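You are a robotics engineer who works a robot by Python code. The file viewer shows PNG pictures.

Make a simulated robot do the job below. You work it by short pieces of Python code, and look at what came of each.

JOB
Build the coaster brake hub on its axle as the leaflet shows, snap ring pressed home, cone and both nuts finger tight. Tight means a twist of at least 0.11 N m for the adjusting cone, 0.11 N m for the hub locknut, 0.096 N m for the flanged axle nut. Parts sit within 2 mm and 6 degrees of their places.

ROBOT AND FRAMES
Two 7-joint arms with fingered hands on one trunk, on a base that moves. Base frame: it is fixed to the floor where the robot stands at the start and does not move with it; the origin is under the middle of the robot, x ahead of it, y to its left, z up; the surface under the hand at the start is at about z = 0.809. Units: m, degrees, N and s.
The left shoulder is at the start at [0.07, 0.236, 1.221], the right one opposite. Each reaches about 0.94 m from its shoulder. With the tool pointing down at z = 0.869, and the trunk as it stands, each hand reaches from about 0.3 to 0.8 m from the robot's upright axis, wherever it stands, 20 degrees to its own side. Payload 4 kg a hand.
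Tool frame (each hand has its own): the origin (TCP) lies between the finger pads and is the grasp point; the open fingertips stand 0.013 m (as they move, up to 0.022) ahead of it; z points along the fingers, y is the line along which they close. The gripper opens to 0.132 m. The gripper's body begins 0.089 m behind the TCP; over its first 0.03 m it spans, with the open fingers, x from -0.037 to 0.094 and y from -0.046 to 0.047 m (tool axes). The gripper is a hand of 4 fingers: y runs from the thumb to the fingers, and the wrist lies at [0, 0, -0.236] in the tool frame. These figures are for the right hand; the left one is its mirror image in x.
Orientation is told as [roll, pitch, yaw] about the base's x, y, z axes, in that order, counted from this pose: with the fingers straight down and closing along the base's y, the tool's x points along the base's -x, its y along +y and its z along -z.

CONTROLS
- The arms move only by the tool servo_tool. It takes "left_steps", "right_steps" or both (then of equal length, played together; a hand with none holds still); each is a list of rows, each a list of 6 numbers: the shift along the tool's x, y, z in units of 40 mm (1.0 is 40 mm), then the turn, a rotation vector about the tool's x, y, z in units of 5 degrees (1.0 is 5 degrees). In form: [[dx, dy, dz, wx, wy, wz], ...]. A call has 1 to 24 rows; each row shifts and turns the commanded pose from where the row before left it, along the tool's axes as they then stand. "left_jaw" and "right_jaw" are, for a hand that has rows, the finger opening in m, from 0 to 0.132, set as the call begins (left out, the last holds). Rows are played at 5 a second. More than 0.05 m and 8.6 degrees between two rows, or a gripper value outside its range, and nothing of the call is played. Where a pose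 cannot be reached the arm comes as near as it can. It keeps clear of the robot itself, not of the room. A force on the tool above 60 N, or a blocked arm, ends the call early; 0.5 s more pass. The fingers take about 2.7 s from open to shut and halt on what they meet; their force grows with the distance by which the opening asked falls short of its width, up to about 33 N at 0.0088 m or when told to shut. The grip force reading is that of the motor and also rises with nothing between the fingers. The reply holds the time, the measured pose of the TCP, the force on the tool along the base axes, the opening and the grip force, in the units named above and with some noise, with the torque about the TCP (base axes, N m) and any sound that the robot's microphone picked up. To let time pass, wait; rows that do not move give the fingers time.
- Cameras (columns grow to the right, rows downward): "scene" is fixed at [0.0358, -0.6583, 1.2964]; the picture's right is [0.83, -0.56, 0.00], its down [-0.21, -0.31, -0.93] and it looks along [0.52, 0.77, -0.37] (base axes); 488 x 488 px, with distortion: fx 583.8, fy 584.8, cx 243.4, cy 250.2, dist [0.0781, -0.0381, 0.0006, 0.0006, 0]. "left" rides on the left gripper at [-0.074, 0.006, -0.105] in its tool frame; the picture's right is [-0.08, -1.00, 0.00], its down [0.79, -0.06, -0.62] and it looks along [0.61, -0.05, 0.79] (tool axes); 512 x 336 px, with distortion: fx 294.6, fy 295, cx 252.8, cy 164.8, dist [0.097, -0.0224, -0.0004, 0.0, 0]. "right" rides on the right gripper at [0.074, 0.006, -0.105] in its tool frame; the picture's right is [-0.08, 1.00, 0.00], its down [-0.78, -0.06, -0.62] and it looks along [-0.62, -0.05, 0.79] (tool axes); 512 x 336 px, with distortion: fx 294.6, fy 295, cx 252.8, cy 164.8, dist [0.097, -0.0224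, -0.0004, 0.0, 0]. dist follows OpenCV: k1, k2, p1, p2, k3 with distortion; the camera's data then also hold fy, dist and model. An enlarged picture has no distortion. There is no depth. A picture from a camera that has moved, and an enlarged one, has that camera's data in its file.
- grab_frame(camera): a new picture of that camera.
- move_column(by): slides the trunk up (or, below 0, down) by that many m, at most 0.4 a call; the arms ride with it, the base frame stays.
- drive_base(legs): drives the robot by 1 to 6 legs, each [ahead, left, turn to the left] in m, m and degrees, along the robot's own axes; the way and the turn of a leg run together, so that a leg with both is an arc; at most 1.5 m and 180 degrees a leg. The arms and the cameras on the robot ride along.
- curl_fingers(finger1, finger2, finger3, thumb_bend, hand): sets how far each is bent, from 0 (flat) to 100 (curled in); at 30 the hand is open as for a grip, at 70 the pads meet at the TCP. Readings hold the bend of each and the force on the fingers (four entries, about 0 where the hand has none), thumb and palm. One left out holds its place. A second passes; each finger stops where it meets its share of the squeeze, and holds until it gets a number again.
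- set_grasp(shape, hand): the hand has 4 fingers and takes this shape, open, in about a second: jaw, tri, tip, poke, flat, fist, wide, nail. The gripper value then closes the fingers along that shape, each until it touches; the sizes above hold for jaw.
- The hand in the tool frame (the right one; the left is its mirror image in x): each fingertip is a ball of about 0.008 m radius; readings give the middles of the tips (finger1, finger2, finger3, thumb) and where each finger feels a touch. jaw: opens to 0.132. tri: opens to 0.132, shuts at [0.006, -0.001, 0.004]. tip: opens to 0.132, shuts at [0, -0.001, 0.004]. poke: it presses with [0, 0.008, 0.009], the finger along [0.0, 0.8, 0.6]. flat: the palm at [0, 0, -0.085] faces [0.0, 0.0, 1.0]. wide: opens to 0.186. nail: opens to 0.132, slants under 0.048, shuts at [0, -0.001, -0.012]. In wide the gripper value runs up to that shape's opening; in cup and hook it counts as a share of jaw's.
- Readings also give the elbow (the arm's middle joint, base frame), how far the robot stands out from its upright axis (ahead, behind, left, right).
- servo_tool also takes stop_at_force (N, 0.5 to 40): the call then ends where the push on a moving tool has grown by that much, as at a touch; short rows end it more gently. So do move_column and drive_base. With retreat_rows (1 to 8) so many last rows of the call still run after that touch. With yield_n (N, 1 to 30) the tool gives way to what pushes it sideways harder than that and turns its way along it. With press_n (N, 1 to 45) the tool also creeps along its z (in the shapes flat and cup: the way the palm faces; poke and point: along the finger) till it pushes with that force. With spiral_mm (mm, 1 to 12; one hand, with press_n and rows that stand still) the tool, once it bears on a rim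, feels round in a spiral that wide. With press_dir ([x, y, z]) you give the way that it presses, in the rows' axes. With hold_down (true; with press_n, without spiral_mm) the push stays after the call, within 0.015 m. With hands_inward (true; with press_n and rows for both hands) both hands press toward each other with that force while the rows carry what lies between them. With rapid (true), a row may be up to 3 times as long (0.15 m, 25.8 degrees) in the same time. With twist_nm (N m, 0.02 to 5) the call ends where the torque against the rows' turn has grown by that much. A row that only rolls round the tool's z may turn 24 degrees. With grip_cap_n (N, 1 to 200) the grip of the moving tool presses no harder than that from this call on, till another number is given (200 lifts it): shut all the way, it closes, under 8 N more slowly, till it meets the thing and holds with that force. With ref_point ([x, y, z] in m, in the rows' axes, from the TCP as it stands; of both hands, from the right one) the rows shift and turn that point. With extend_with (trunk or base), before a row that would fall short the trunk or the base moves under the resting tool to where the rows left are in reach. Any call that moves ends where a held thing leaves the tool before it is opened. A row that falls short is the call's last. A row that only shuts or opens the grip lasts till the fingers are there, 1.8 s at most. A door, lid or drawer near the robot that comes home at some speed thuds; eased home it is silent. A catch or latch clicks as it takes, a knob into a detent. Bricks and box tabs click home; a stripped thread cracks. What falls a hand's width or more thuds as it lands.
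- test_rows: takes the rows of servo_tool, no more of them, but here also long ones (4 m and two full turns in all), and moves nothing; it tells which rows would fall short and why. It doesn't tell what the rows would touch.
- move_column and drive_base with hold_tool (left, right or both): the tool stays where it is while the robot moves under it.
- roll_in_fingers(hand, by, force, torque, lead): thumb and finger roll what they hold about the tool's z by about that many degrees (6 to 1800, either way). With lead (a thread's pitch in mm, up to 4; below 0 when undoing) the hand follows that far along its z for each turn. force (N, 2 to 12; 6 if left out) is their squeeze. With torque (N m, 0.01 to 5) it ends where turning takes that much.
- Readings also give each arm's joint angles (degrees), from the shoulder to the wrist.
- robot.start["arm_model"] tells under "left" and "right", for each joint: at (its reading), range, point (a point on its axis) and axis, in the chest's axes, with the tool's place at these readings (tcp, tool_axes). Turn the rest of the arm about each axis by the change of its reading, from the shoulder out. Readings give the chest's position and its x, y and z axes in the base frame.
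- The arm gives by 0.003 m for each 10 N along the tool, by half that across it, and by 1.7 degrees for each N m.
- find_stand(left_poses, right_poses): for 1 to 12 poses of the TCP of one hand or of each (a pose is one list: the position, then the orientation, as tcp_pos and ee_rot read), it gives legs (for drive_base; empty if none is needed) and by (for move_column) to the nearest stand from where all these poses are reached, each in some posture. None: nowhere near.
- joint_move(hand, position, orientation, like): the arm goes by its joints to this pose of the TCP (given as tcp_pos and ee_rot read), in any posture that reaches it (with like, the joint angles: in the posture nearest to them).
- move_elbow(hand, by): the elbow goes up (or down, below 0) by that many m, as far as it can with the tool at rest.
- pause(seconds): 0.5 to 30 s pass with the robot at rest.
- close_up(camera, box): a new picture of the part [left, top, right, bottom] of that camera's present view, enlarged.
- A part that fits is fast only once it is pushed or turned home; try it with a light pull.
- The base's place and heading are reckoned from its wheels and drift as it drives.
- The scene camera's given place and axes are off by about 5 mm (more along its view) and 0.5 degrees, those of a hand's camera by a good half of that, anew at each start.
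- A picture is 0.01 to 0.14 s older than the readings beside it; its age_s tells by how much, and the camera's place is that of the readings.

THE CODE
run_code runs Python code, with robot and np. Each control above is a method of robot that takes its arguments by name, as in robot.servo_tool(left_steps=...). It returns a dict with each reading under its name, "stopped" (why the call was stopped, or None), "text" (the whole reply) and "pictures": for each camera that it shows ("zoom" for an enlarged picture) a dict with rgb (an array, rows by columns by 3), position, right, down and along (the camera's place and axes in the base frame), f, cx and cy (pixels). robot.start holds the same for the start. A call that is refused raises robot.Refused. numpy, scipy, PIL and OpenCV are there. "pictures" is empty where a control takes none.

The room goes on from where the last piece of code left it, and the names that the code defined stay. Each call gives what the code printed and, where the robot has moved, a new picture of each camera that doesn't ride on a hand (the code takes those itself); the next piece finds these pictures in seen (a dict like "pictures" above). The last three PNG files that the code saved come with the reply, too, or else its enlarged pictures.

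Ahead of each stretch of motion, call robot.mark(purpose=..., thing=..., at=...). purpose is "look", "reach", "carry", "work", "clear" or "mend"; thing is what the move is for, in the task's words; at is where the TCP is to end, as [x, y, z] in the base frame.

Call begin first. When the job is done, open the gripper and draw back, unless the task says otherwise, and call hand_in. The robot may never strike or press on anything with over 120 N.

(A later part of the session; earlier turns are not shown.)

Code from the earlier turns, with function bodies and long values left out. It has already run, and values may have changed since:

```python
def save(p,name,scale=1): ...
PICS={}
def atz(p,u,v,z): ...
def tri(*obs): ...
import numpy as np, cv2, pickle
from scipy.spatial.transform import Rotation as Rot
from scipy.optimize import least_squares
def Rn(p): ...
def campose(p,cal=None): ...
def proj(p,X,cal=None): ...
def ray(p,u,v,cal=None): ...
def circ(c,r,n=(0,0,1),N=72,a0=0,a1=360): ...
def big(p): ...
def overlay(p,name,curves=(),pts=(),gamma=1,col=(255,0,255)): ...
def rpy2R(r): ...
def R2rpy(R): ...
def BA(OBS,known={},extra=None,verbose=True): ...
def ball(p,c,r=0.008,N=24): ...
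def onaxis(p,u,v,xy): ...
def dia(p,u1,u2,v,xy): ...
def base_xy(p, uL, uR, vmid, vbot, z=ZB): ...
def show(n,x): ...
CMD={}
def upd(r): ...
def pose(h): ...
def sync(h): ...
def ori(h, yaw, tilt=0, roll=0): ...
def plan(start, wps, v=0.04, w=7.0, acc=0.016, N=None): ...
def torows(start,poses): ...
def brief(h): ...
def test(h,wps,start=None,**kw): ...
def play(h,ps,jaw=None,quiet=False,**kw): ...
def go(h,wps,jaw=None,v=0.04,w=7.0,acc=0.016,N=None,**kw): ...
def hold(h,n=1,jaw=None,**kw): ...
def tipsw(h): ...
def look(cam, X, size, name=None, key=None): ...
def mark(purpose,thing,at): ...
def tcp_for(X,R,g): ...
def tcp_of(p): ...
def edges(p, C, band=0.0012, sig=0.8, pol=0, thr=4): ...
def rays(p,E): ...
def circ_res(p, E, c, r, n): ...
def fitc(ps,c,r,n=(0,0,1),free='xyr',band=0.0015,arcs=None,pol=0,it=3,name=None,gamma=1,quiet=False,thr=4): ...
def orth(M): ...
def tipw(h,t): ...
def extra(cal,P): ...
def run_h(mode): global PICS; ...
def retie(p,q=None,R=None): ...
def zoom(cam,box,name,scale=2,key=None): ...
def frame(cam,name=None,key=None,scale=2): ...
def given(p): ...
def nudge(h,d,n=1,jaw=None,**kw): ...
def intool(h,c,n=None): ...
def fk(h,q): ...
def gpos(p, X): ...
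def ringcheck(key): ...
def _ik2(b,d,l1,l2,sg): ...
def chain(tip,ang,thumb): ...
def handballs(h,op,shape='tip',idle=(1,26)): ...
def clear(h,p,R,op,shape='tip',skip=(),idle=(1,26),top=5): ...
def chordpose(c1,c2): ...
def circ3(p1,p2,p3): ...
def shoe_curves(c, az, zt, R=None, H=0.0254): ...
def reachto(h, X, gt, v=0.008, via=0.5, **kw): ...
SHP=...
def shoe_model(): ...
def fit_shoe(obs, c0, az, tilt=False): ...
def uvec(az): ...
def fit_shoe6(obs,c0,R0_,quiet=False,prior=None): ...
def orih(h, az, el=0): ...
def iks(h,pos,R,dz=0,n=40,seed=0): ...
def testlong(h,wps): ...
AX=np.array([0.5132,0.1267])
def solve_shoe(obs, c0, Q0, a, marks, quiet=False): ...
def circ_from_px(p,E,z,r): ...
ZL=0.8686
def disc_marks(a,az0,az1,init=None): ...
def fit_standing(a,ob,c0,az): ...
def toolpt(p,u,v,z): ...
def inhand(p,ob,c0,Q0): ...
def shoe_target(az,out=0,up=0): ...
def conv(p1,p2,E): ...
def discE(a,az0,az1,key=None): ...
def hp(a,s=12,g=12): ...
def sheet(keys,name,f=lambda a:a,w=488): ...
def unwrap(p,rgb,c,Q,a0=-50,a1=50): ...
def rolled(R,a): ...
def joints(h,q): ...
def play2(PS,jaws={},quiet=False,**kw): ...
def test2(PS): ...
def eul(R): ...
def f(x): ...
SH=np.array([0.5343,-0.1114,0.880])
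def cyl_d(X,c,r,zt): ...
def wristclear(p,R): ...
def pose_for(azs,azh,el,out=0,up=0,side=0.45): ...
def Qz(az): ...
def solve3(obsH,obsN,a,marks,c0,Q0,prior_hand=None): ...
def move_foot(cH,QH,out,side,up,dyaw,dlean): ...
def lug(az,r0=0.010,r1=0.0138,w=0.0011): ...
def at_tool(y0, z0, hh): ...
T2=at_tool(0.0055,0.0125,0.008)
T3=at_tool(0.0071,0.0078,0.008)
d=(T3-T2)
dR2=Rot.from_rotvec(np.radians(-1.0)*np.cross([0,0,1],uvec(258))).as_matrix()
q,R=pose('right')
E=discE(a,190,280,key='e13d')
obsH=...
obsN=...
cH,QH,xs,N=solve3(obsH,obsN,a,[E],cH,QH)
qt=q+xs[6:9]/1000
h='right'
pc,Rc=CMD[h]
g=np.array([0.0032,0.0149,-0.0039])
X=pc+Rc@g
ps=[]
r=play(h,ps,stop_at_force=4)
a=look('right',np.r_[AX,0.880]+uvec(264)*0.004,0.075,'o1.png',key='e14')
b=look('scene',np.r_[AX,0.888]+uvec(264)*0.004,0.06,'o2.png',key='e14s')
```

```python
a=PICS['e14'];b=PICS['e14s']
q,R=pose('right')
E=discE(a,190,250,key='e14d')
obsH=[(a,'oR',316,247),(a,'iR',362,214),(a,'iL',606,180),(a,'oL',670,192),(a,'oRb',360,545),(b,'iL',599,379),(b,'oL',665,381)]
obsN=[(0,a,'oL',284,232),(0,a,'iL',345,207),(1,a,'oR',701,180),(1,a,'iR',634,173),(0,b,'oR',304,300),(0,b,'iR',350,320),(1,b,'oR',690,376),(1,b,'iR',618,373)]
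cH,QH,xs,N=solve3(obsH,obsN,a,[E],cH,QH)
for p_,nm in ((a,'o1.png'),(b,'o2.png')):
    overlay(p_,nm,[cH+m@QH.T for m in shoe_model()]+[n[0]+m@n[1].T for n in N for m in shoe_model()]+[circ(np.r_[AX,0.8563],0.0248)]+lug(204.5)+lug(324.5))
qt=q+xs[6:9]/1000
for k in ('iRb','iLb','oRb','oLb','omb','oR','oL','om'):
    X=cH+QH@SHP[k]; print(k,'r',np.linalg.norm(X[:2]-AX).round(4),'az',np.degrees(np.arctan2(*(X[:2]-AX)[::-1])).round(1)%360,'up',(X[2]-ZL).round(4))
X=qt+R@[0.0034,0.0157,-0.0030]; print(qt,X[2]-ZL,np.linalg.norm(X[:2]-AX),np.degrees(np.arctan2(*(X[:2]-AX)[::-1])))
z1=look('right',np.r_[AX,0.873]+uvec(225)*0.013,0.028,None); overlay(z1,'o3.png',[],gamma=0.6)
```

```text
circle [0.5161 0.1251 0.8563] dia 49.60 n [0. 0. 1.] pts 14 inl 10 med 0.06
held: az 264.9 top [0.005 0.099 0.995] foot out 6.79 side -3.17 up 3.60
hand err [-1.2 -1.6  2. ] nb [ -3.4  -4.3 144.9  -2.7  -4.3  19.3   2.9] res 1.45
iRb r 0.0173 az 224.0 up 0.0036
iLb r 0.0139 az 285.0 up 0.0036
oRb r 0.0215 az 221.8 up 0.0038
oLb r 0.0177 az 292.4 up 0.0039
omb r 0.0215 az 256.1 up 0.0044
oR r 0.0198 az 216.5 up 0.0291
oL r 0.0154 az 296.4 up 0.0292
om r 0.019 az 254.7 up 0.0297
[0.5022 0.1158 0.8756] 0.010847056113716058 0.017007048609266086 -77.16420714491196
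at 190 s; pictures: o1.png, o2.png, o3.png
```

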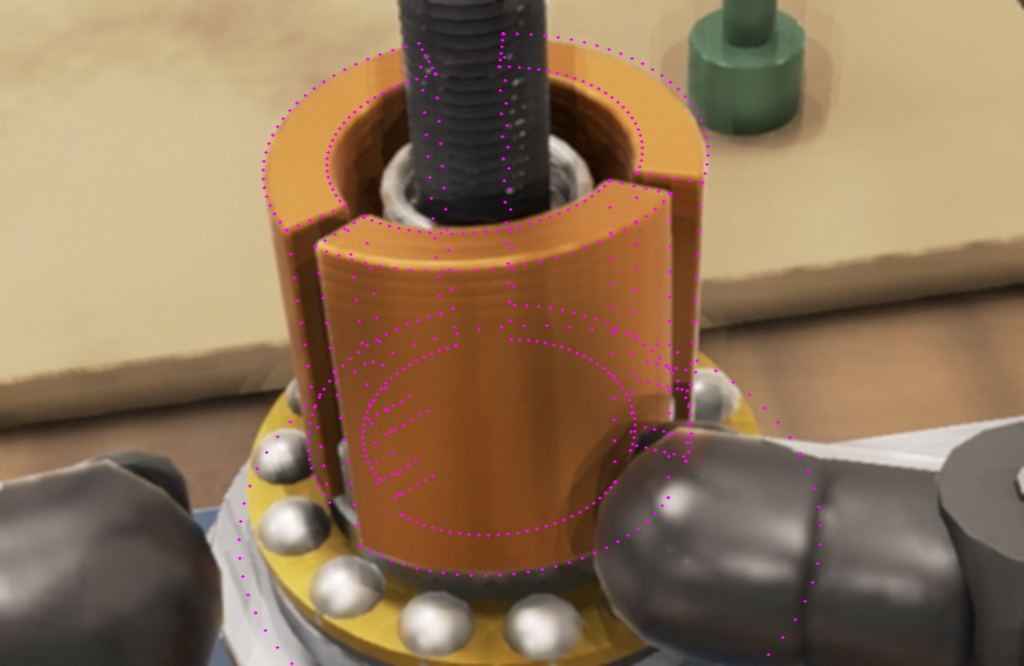

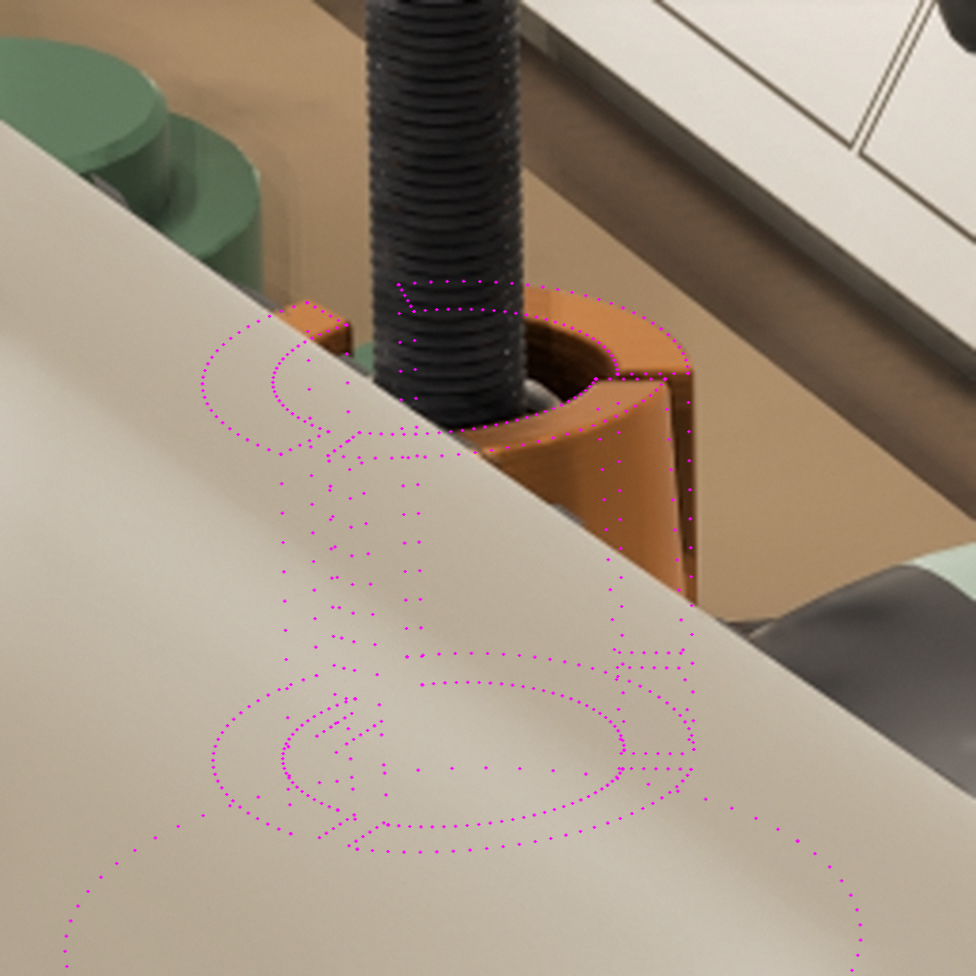

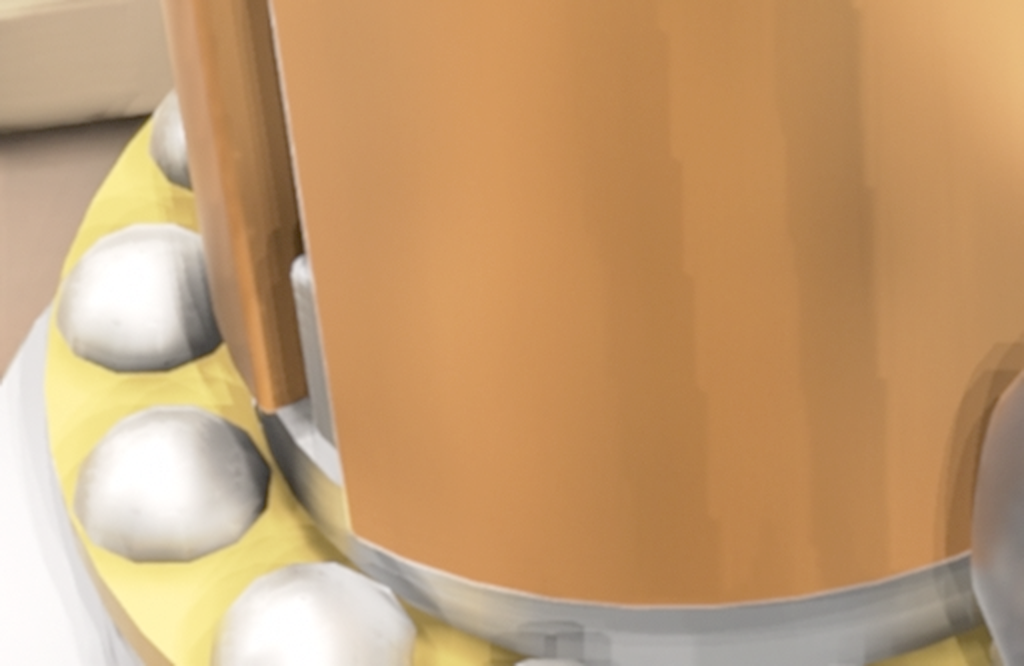

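```python
NFIX=[(np.r_[AX+[-0.00045,0.0005],0.8944],Qz(145.1)),(np.r_[AX+[0.0001,-0.0002],0.8944],Qz(23.2))]
def solve4(obsH,obsN,a,foot,c0,Q0):
    def unpack(x):
        a['dp']=np.r_[0,0,0,x[6:9]/1000]
        return np.array(c0)+x[:3]/1000,Rot.from_rotvec(np.radians(x[3:6])).as_matrix()@Q0
    def e(p,X,u,v): return (proj(p,X)-[u,v])*np.linalg.norm(X-p['position'])/(p['f']*p['scale'])*1000
    def f(x):
        c,R=unpack(x)
        r=[e(p,c+R@SHP[k],u,v) for p,k,u,v in obsH]+[e(p,NFIX[i][0]+NFIX[i][1]@SHP[k],u,v) for i,p,k,u,v in obsN]
        if foot is not None: r.append(circ_res(a,np.array(foot,float),c-R[:,2]*0.0254,0.0145,R[:,2])*1000)
        r.append((x[6:9]-[0,1.5,0])*0.15); r.append([((c+R@[0.00628,0,-0.0254])[2]-ZL-0.0004)*1000*0.7])
        return np.concatenate(r)
    s=least_squares(f,np.zeros(9),loss='soft_l1',f_scale=0.2); c,R=unpack(s.x)
    ft=c+R@np.array([0.00628,0,-0.0254]); d=ft[:2]-AX; u=uvec(264.5)[:2]
    print('held: az %.1f top'%(np.degrees(np.arctan2(R[1,0],R[0,0]))%360),R[:,2].round(3),'foot out %.2f side %.2f up %.2f'%(1000*(d@u-0.00628),1000*(d@uvec(354.5)[:2]),1000*(ft[2]-ZL)),'hand err',s.x[6:].round(1),'res',np.abs(s.fun).max().round(2))
    for k in ('iRb','iLb','oRb','oLb','omb','oR','oL','om'):
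        X=c+R@SHP[k]; print(k,'r %.1f az %.1f up %.1f;'%(np.linalg.norm(X[:2]-AX)*1000,np.degrees(np.arctan2(*(X[:2]-AX)[::-1]))%360,(X[2]-ZL)*1000),end=' ')
    print(); return c,R,s.x
cH,QH,xs=solve4(obsH,obsN[:4],a,[(400,562),(450,571),(490,572),(540,567),(590,555)],np.r_[AX,0.8944],Qz(264))
for p_,nm in ((a,'o1.png'),(b,'o2.png')):
    overlay(p_,nm,[cH+m@QH.T for m in shoe_model()]+[n[0]+m@n[1].T for n in NFIX for m in shoe_model()[:2]]+[circ(np.r_[AX,0.8563],0.0248),circ(np.r_[AX,0.865],0.02085)])
qt=q+xs[6:9]/1000
X=qt+R@[0.0034,0.0157,-0.0030]; print(qt,X[2]-ZL,np.linalg.norm(X[:2]-AX),np.degrees(np.arctan2(*(X[:2]-AX)[::-1])))
```

```text
held: az 265.0 top [0.007 0.112 0.994] foot out 1.65 side -0.46 up 0.82 hand err [ 1.8  2.6 -0.1] res 0.29
iRb r 11.7 az 217.8 up 0.8; iLb r 10.9 az 308.4 up 0.8; oRb r 15.9 az 216.4 up 1.1; oLb r 15.2 az 310.9 up 1.1; omb r 16.1 az 263.1 up 1.7; oR r 14.3 az 207.7 up 26.3; oL r 13.3 az 319.5 up 26.4; om r 13.3 az 262.4 up 27.0; 
[0.5052 0.12   0.8735] 0.008769081577701177 0.014150900467096756 -61.18155365543271
at 190 s; pictures: o1.png, o2.png
```

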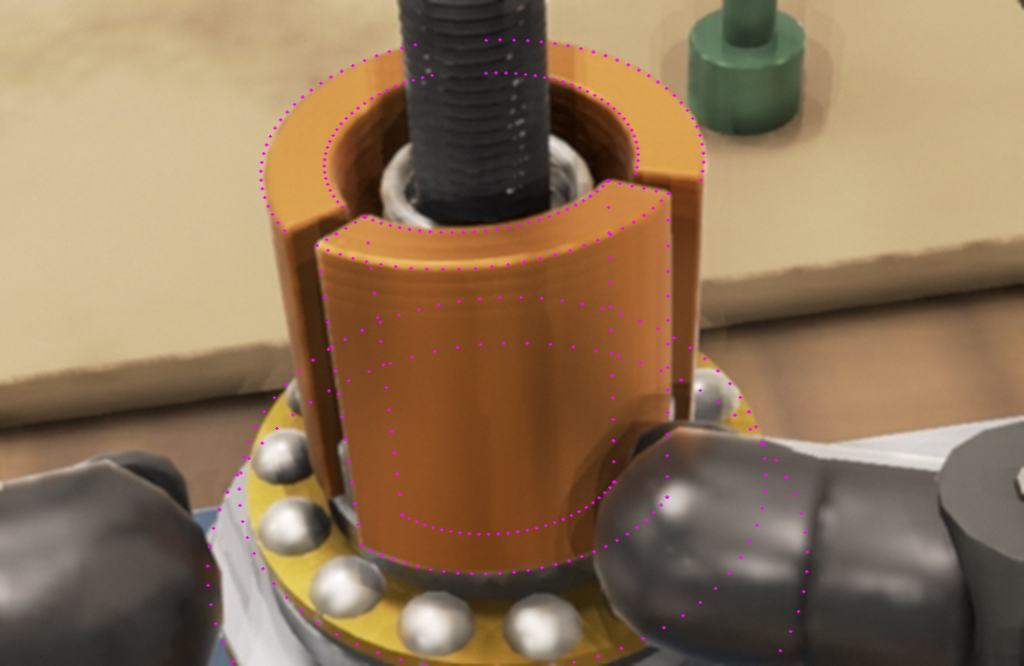

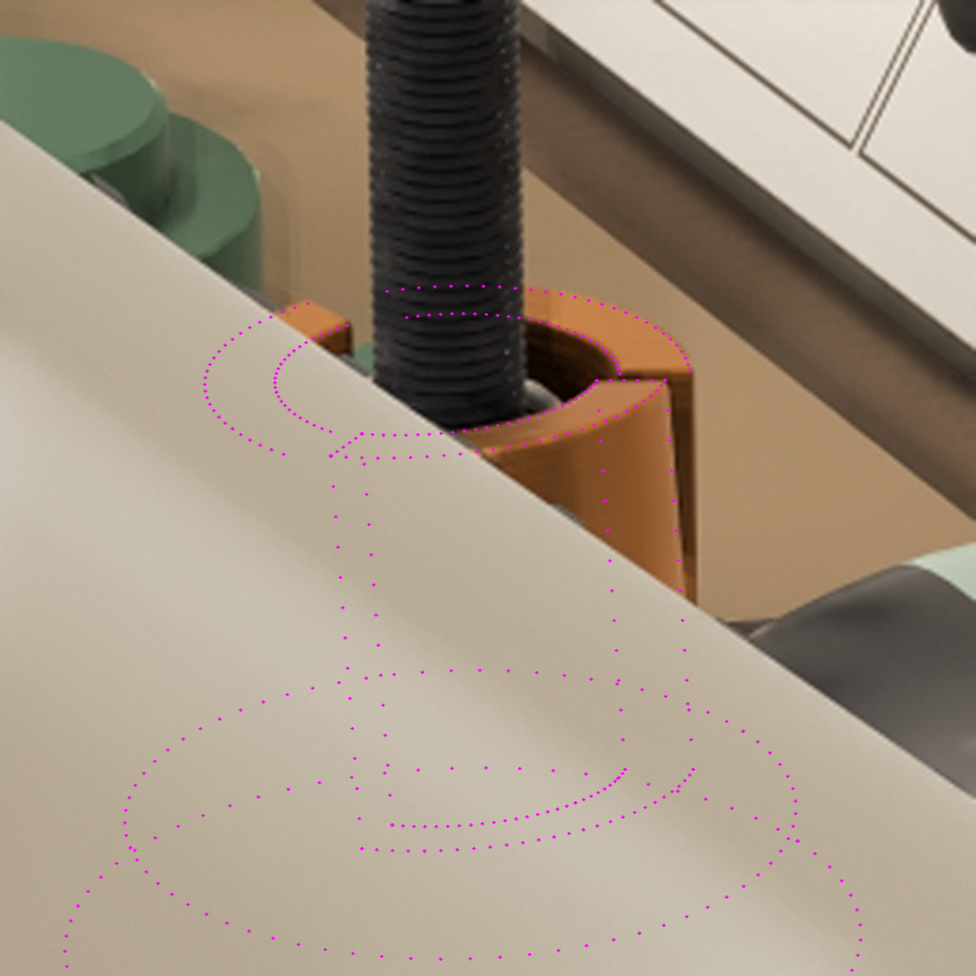

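```python
h='right'
pc,Rc=CMD[h]; g=np.array([0.0034,0.0157,-0.003]); X=pc+Rc@g
ps=[]
for k in (0.35,0.7,1,1,1):
    Rk=Rot.from_rotvec(np.radians(-0.7*k)*np.cross([0,0,1],uvec(258))).as_matrix()@Rc
    ps.append((X+[0,0,-0.0021*k]-Rk@g,Rk))
print([(float(a),b,c) for a,b,c in wristclear(ps[-1][0]+(qt-pc),ps[-1][1])])
r=play(h,ps,stop_at_force=4)
print(r.get('right_touch'),r.get('right_mean force'))
a=look('right',np.r_[AX,0.880]+uvec(264)*0.004,0.075,'o1.png',key='e15'); b=look('scene',np.r_[AX,0.888]+uvec(264)*0.004,0.06,'o2.png',key='e15s')
```

```text
[(4.1, 'box', 'bw'), (12.0, 'box', 'bw')]
t=191.0 right pos [0.5046, 0.1172, 0.8723] rot [1.9, 80.0, -100.4] F [1.1, -3.1, 1.8] M [0.03, -0.01, -0.06] open 0.0251 grip 0.2 ff [0.1, 2.8, 0.0, 0.1, 0.0, 0.1] stopped None
   tips [[0.0229, 0.0947, -0.0059], [-0.0002, 0.0203, -0.0111], [-0.0228, 0.1026, -0.0128], [0.0001, -0.0224, -0.0135]] bend [7.0, 69.0, 1.0, 51.0] q [46.7, 35.9, -83.5, 99.0, -4.9, 11.1, 138.7]
   meas-cmd mm [ 0.7 -1.5  1.2] deg [-0.16  0.16 -0.15]
    ["right joints allow a turn about the tool's z of: [70.0, -340.0]"]
[None, [0.0047, 0.0149, -0.0039], None, None] [1.09, -2.11, 0.56]
at 191 s; pictures: scene, o1.png, o2.png
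```

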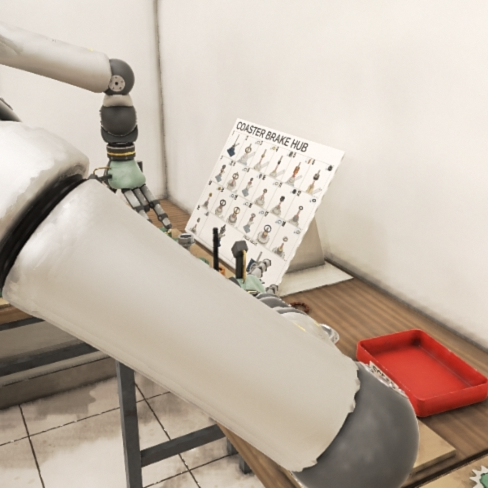

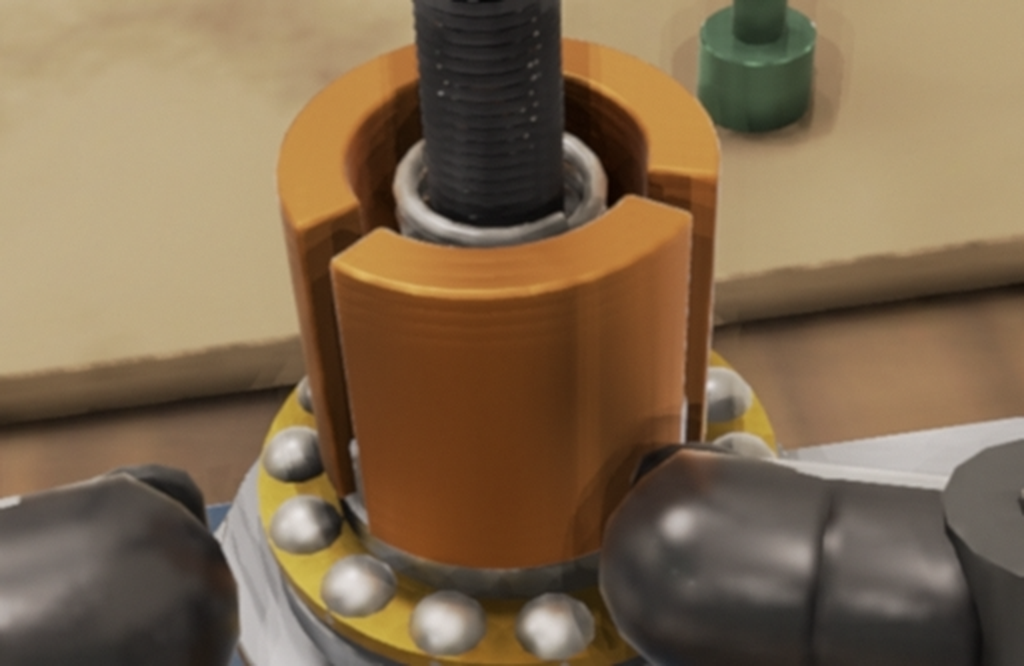

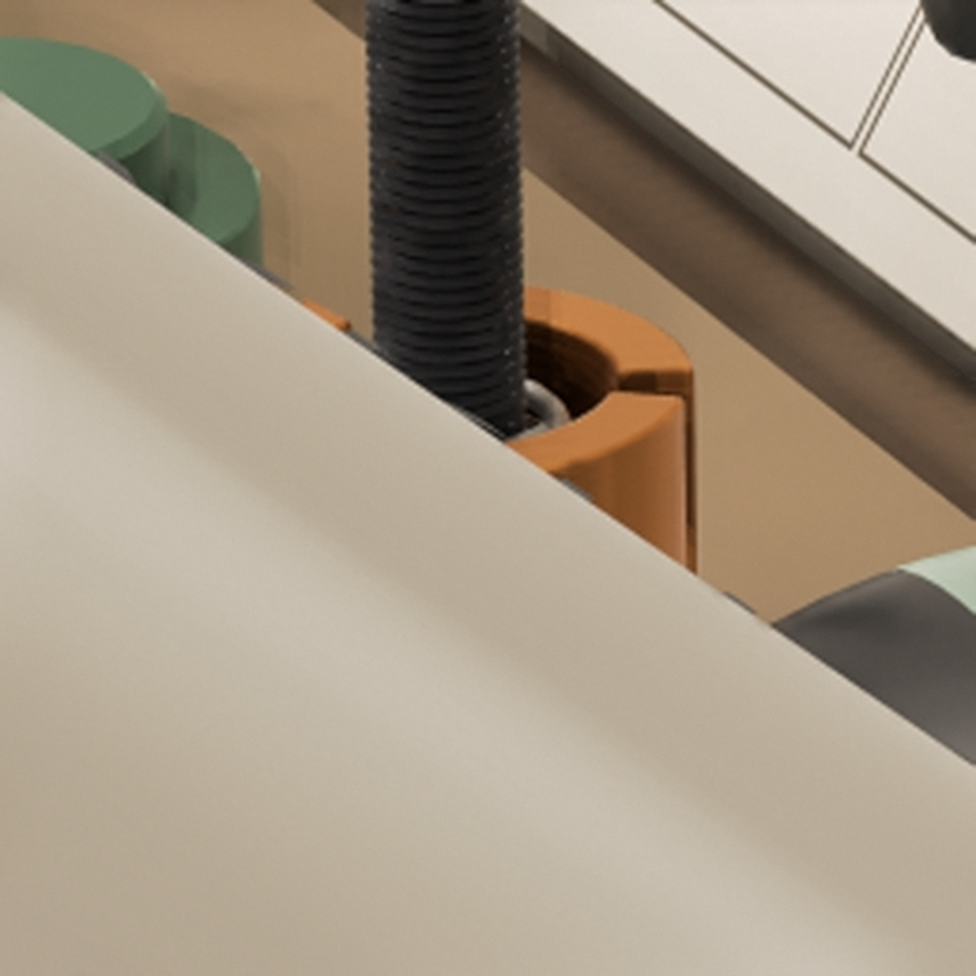

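```python
a=PICS['e15'];b=PICS['e15s']
q,R=pose('right')
obsH=[(a,'oR',330,262),(a,'iR',381,227),(a,'iL',630,194),(a,'oL',691,212),(a,'oRb',369,532),(b,'iL',613,390),(b,'oL',681,397)]
obsN=[(0,a,'oL',298,231),(0,a,'iL',359,205),(1,a,'oR',715,178),(1,a,'iR',648,171)]
cH,QH,xs=solve4(obsH,obsN,a,[(410,553),(460,565),(500,568),(550,564),(595,552)],np.r_[AX,0.8944],Qz(264))
overlay(a,'o1.png',[cH+m@QH.T for m in shoe_model()]+[n[0]+m@n[1].T for n in NFIX for m in shoe_model()[:2]])
c=PICS['cl1']
cC,rC,_=fitc(c,np.array([0.512,0.501,0.827]),0.0148,free='xyr',band=0.0015,arcs=[[(-70,110)]],name='o2.png',gamma=0.6)
s1=look('scene',[0.512,0.501,0.82],0.07,None); overlay(s1,'o3.png',[circ(cC,rC)],gamma=0.6)
```

```text
held: az 263.9 top [ 0.002 -0.003  1.   ] foot out 0.50 side -0.51 up 0.73 hand err [ 0.6  2.6 -0.3] res 0.24
iRb r 10.9 az 212.6 up 0.7; iLb r 10.2 az 312.2 up 0.7; oRb r 15.2 az 212.4 up 0.7; oLb r 14.5 az 313.3 up 0.7; omb r 15.0 az 262.2 up 0.7; oR r 15.2 az 212.7 up 26.1; oL r 14.6 az 313.2 up 26.1; om r 15.1 az 262.4 up 26.1; 
circle [0.5111 0.4994 0.827 ] dia 31.63 n [0. 0. 1.] pts 27 inl 21 med 0.08
at 191 s; pictures: o1.png, o2.png, o3.png
```

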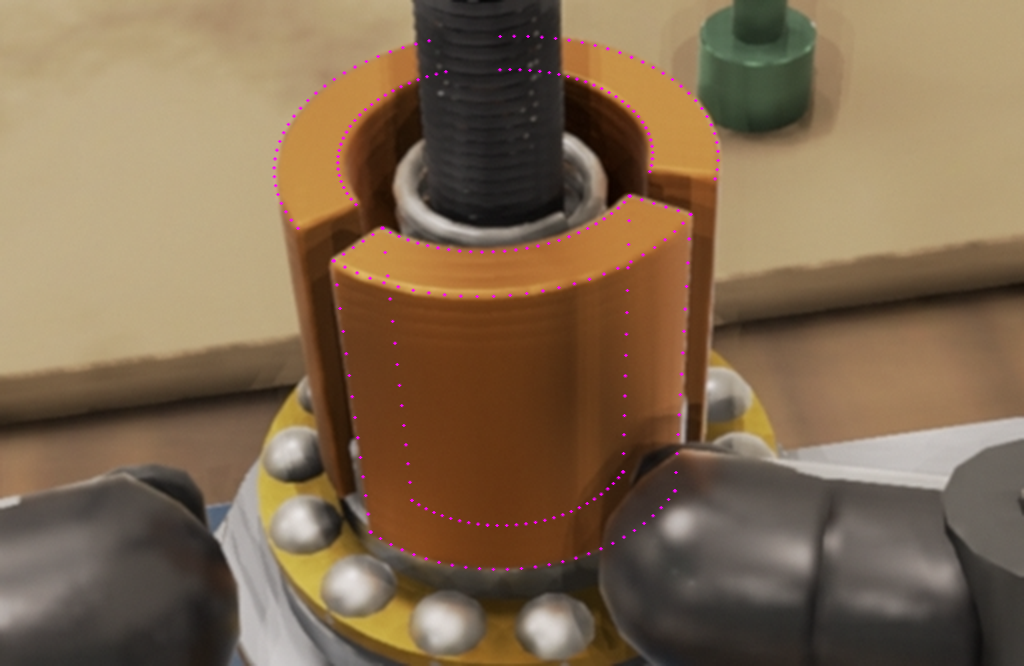

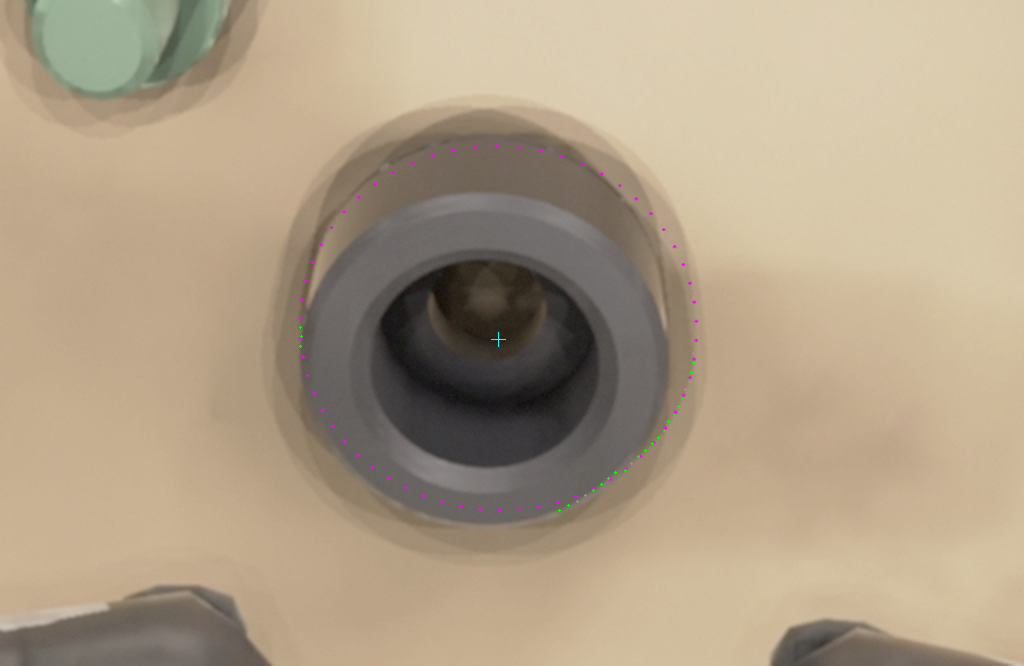

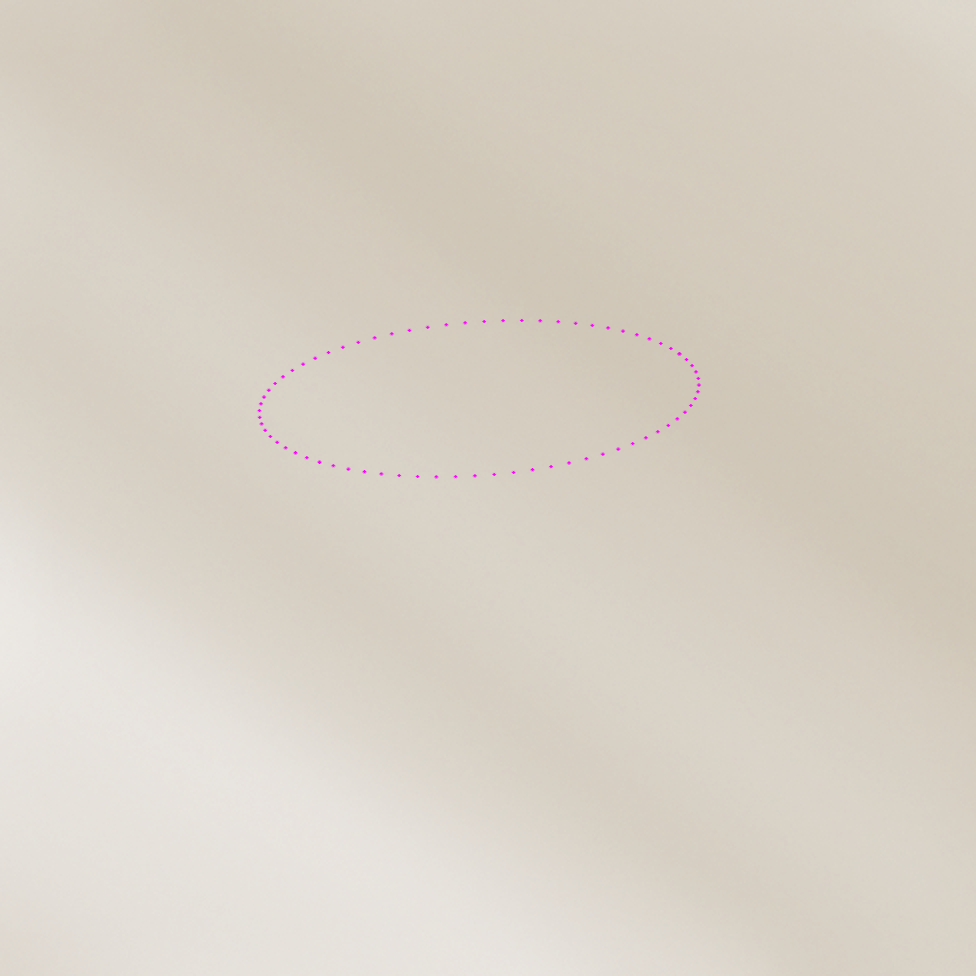

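```python
c=look('left',[0.512,0.501,0.822],0.06,None,key='cl2')
overlay(c,'o1.png',[],gamma=0.6)
for k,v in PICS.items():
    if v['cam']=='scene':
        uv=proj(v,np.array([0.512,0.501,0.822]))
        if 50<uv[0]<926 and 50<uv[1]<926: print(k,uv.round(0),round(v['f']))
```

```text
sD [168. 296.] 2597
s2 [264. 186.] 4085
s5 [486. 436.] 9233
b1s [248. 270.] 7356
b2s [200. 182.] 8414
s_now [258. 487.] 584
at 191 s; pictures: o1.png
```

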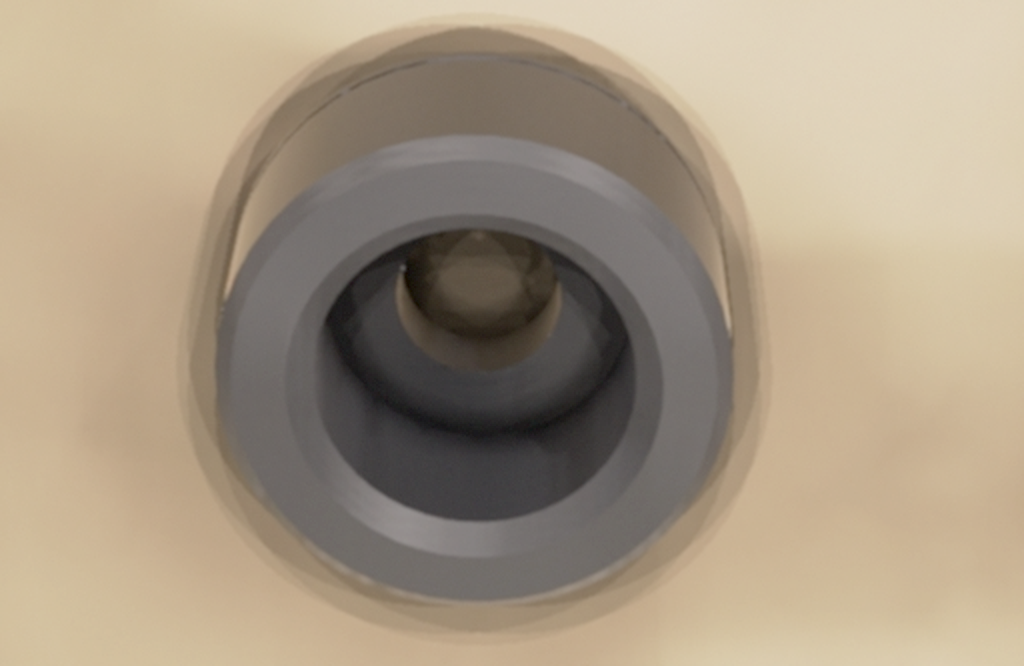

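```python
c=PICS['cl2']; s5=PICS['s5']
overlay(s5,'o1.png',[],gamma=0.6)
for z in (0.826,0.827,0.828):
    L=atz(c,230,378,z);Rr_=atz(c,716,388,z);Tp=atz(c,478,161,z);Bt=atz(c,472,600,z)
    print(z,((L+Rr_)/2).round(4),((Tp+Bt)/2).round(4),np.linalg.norm(L-Rr_).round(4),np.linalg.norm(Tp-Bt).round(4))
```

```text
0.826 [0.514  0.4995 0.826 ] [0.5145 0.4999 0.826 ] 0.028 0.028
0.827 [0.5135 0.4994 0.827 ] [0.514  0.4997 0.827 ] 0.0278 0.0278
0.828 [0.5131 0.4992 0.828 ] [0.5136 0.4995 0.828 ] 0.0276 0.0276
at 191 s; pictures: o1.png
```

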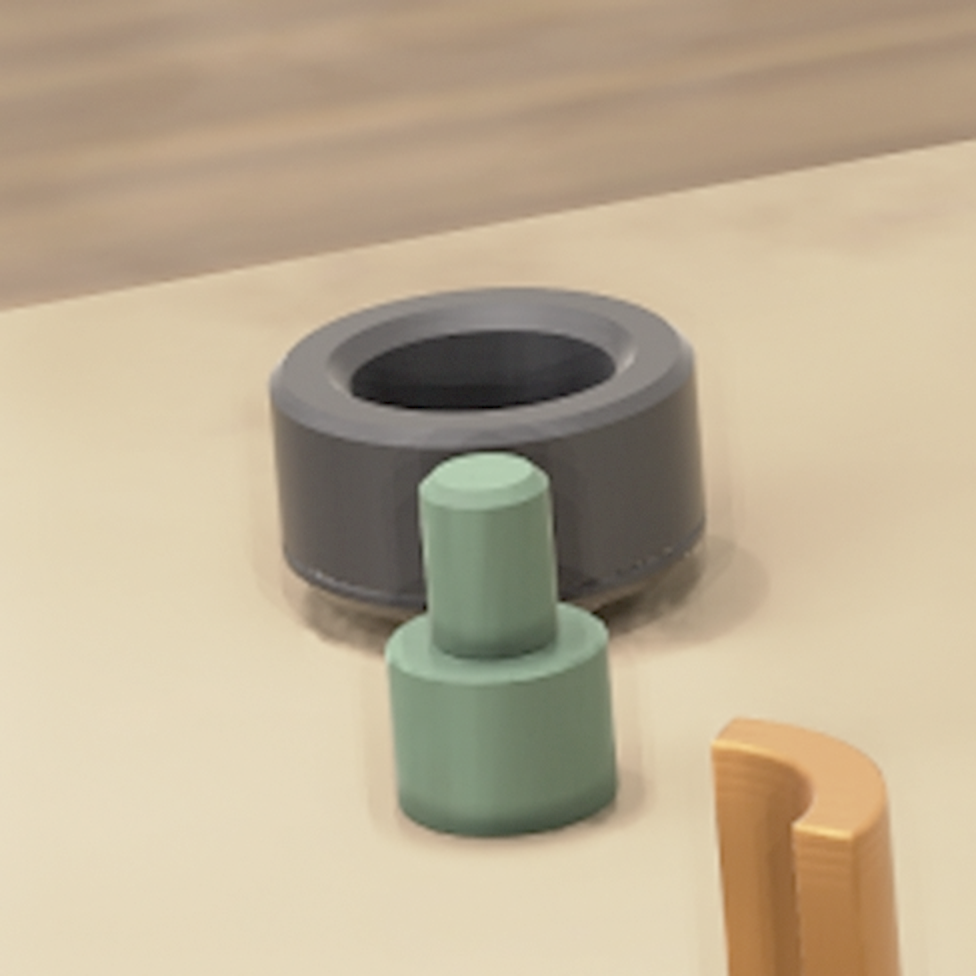

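```python
c=PICS['cl2']; s5=PICS['s5']
Xc,res=tri((c,473,382),(s5,482,361)); print(Xc,res)
Xc=atz(c,473,382,0.8268); print(Xc)
p,R=CMD['right']
WR=[(p+uvec(280)*0.006,R,0.002),(p+uvec(265)*0.022+[0,0,0.012],orih('right',258,16),0.01),(np.array([0.512,0.03,0.935]),ori('right',-85,45),0.04),(np.array([0.530,-0.09,0.965]),ori('right',-45,8),0.03),(np.array([SH[0],SH[1],0.945]),ori('right',-30))]
PRs=plan(CMD['right'],WR,v=0.035,w=7); PRs=[(p+uvec(280)*0.002,R)]+PRs
print(len(PRs),min(wristclear(*x)[0][0] for x in PRs))
pl_,Rl_=CMD['left']; ql,_=pose('left')
Rg=ori('left',200)
tl=tcp_for(np.r_[Xc[:2],0.8225],Rg,[0,-0.0005,0.0046])+(pl_-ql); print(tl)
PLs=plan(CMD['left'],[(np.r_[tl[:2],0.855],Rg,0.005),(tl+[0,0,0.012],Rg)],v=0.008)
PLs=[CMD['left']]*(len(PRs)-len(PLs))+PLs
print(clear('left',tl,Rg,0.042,'tip',skip=('clutch',),top=3))
test2({'left':PLs,'right':PRs})
```

```text
[0.512  0.4991 0.8286] [0.6, 0.6]
[0.5136 0.4994 0.8268]
21 3.8
[0.5134 0.498  0.8291]
[('driver', np.float64(4.4), 'idle1'), ('board', np.float64(6.6), 'idle26'), ('drivertop', np.float64(8.4), 'idle1')]
every row is in reach
left fingertips at the last pose, as now bent (base frame): [[0.526, 0.396, 0.851], [0.52, 0.48, 0.849], [0.57, 0.411, 0.851], [0.505, 0.521, 0.852]]
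right fingertips at the last pose, as now bent (base frame): [[0.563, -0.017, 0.951], [0.545, -0.094, 0.956], [0.606, -0.034, 0.958], [0.524, -0.13, 0.958]]
at 191 s; pictures: scene
```

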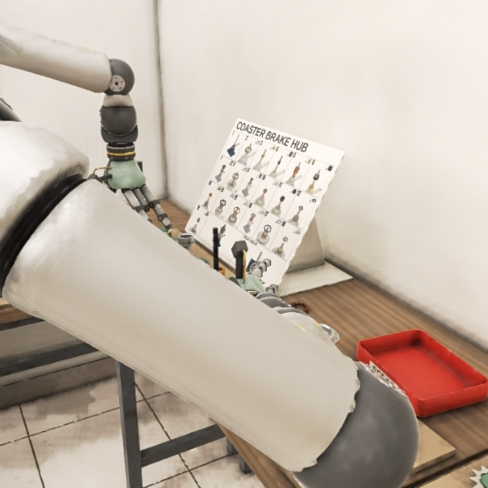

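```python
Rg=ori('left',194)
tl=tcp_for(np.r_[Xc[:2],0.8225],Rg,[0,-0.0005,0.0046])+(pl_-ql)
print(clear('left',tl,Rg,0.042,'tip',skip=('clutch',),top=3))
PLs=plan(CMD['left'],[(np.r_[tl[:2],0.855],Rg,0.005),(tl+[0,0,0.010],Rg)],v=0.008)
PLs=[CMD['left']]*(len(PRs)-len(PLs))+PLs
mark('reach','clutch',tl)
upd(robot.set_grasp(shape='tip',hand='left'))
r=play2({'left':PLs,'right':PRs},{'left':0.042})
a=look('left',[0.513,0.4995,0.824],0.085,'o1.png',key='cl3'); b=look('scene',[0.513,0.4995,0.826],0.08,'o2.png',key='cl3s')
c=look('scene',np.r_[AX,0.880],0.065,'o3.png',key='shoes_done')
```

```text
[('board', np.float64(6.6), 'idle26'), ('clpeg', np.float64(8.2), 'f2'), ('driver', np.float64(8.9), 'idle1')]
t=196.5 left pos [0.5141, 0.4987, 0.8369] rot [-0.3, -0.4, -166.0] F [0.6, 0.3, 0.4] M [0.0, -0.02, 0.04] open 0.043 grip 0.0 ff [0.1, 0.0, 0.0, 0.0, 0.0, 0.1] stopped None
   tips [[-0.0224, 0.1033, -0.0128], [0.0002, 0.0292, 0.0042], [0.0229, 0.0999, -0.0103], [-0.0003, -0.0304, 0.003]] bend [1.0, 57.0, 3.0, 57.0] q [105.2, 63.2, -126.3, 84.5, -68.4, 8.7, 35.0]
   meas-cmd mm [ 0.8  0.7 -2.2] deg [ 0.19  0.46 -0.  ]
    ["left joints allow a turn about the tool's z of: [210.0, -140.0]", "right joints allow a turn about the tool's z of: [70.0, -290.0]"]
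t=196.5 right pos [0.5353, -0.1101, 0.9451] rot [-0.4, 0.0, -30.0] F [0.3, 0.9, 0.0] M [-0.04, 0.0, 0.0] open 0.0243 grip 0.1 ff [0.1, 0.0, 0.0, 0.1, 0.0, 0.0] stopped None
   tips [[0.0229, 0.0947, -0.0059], [-0.0002, 0.0203, -0.0111], [-0.0228, 0.1026, -0.0128], [0.0001, -0.0224, -0.0135]] bend [7.0, 68.0, 1.0, 52.0] q [112.8, 22.6, -116.0, 99.0, -70.4, 18.0, 104.7]
   meas-cmd mm [1.  1.3 0.1] deg [-0.35  0.2  -0.  ]
    ["left joints allow a turn about the tool's z of: [210.0, -140.0]", "right joints allow a turn about the tool's z of: [70.0, -290.0]"]
[]
at 196 s; pictures: scene, o1.png, o2.png, o3.png
```

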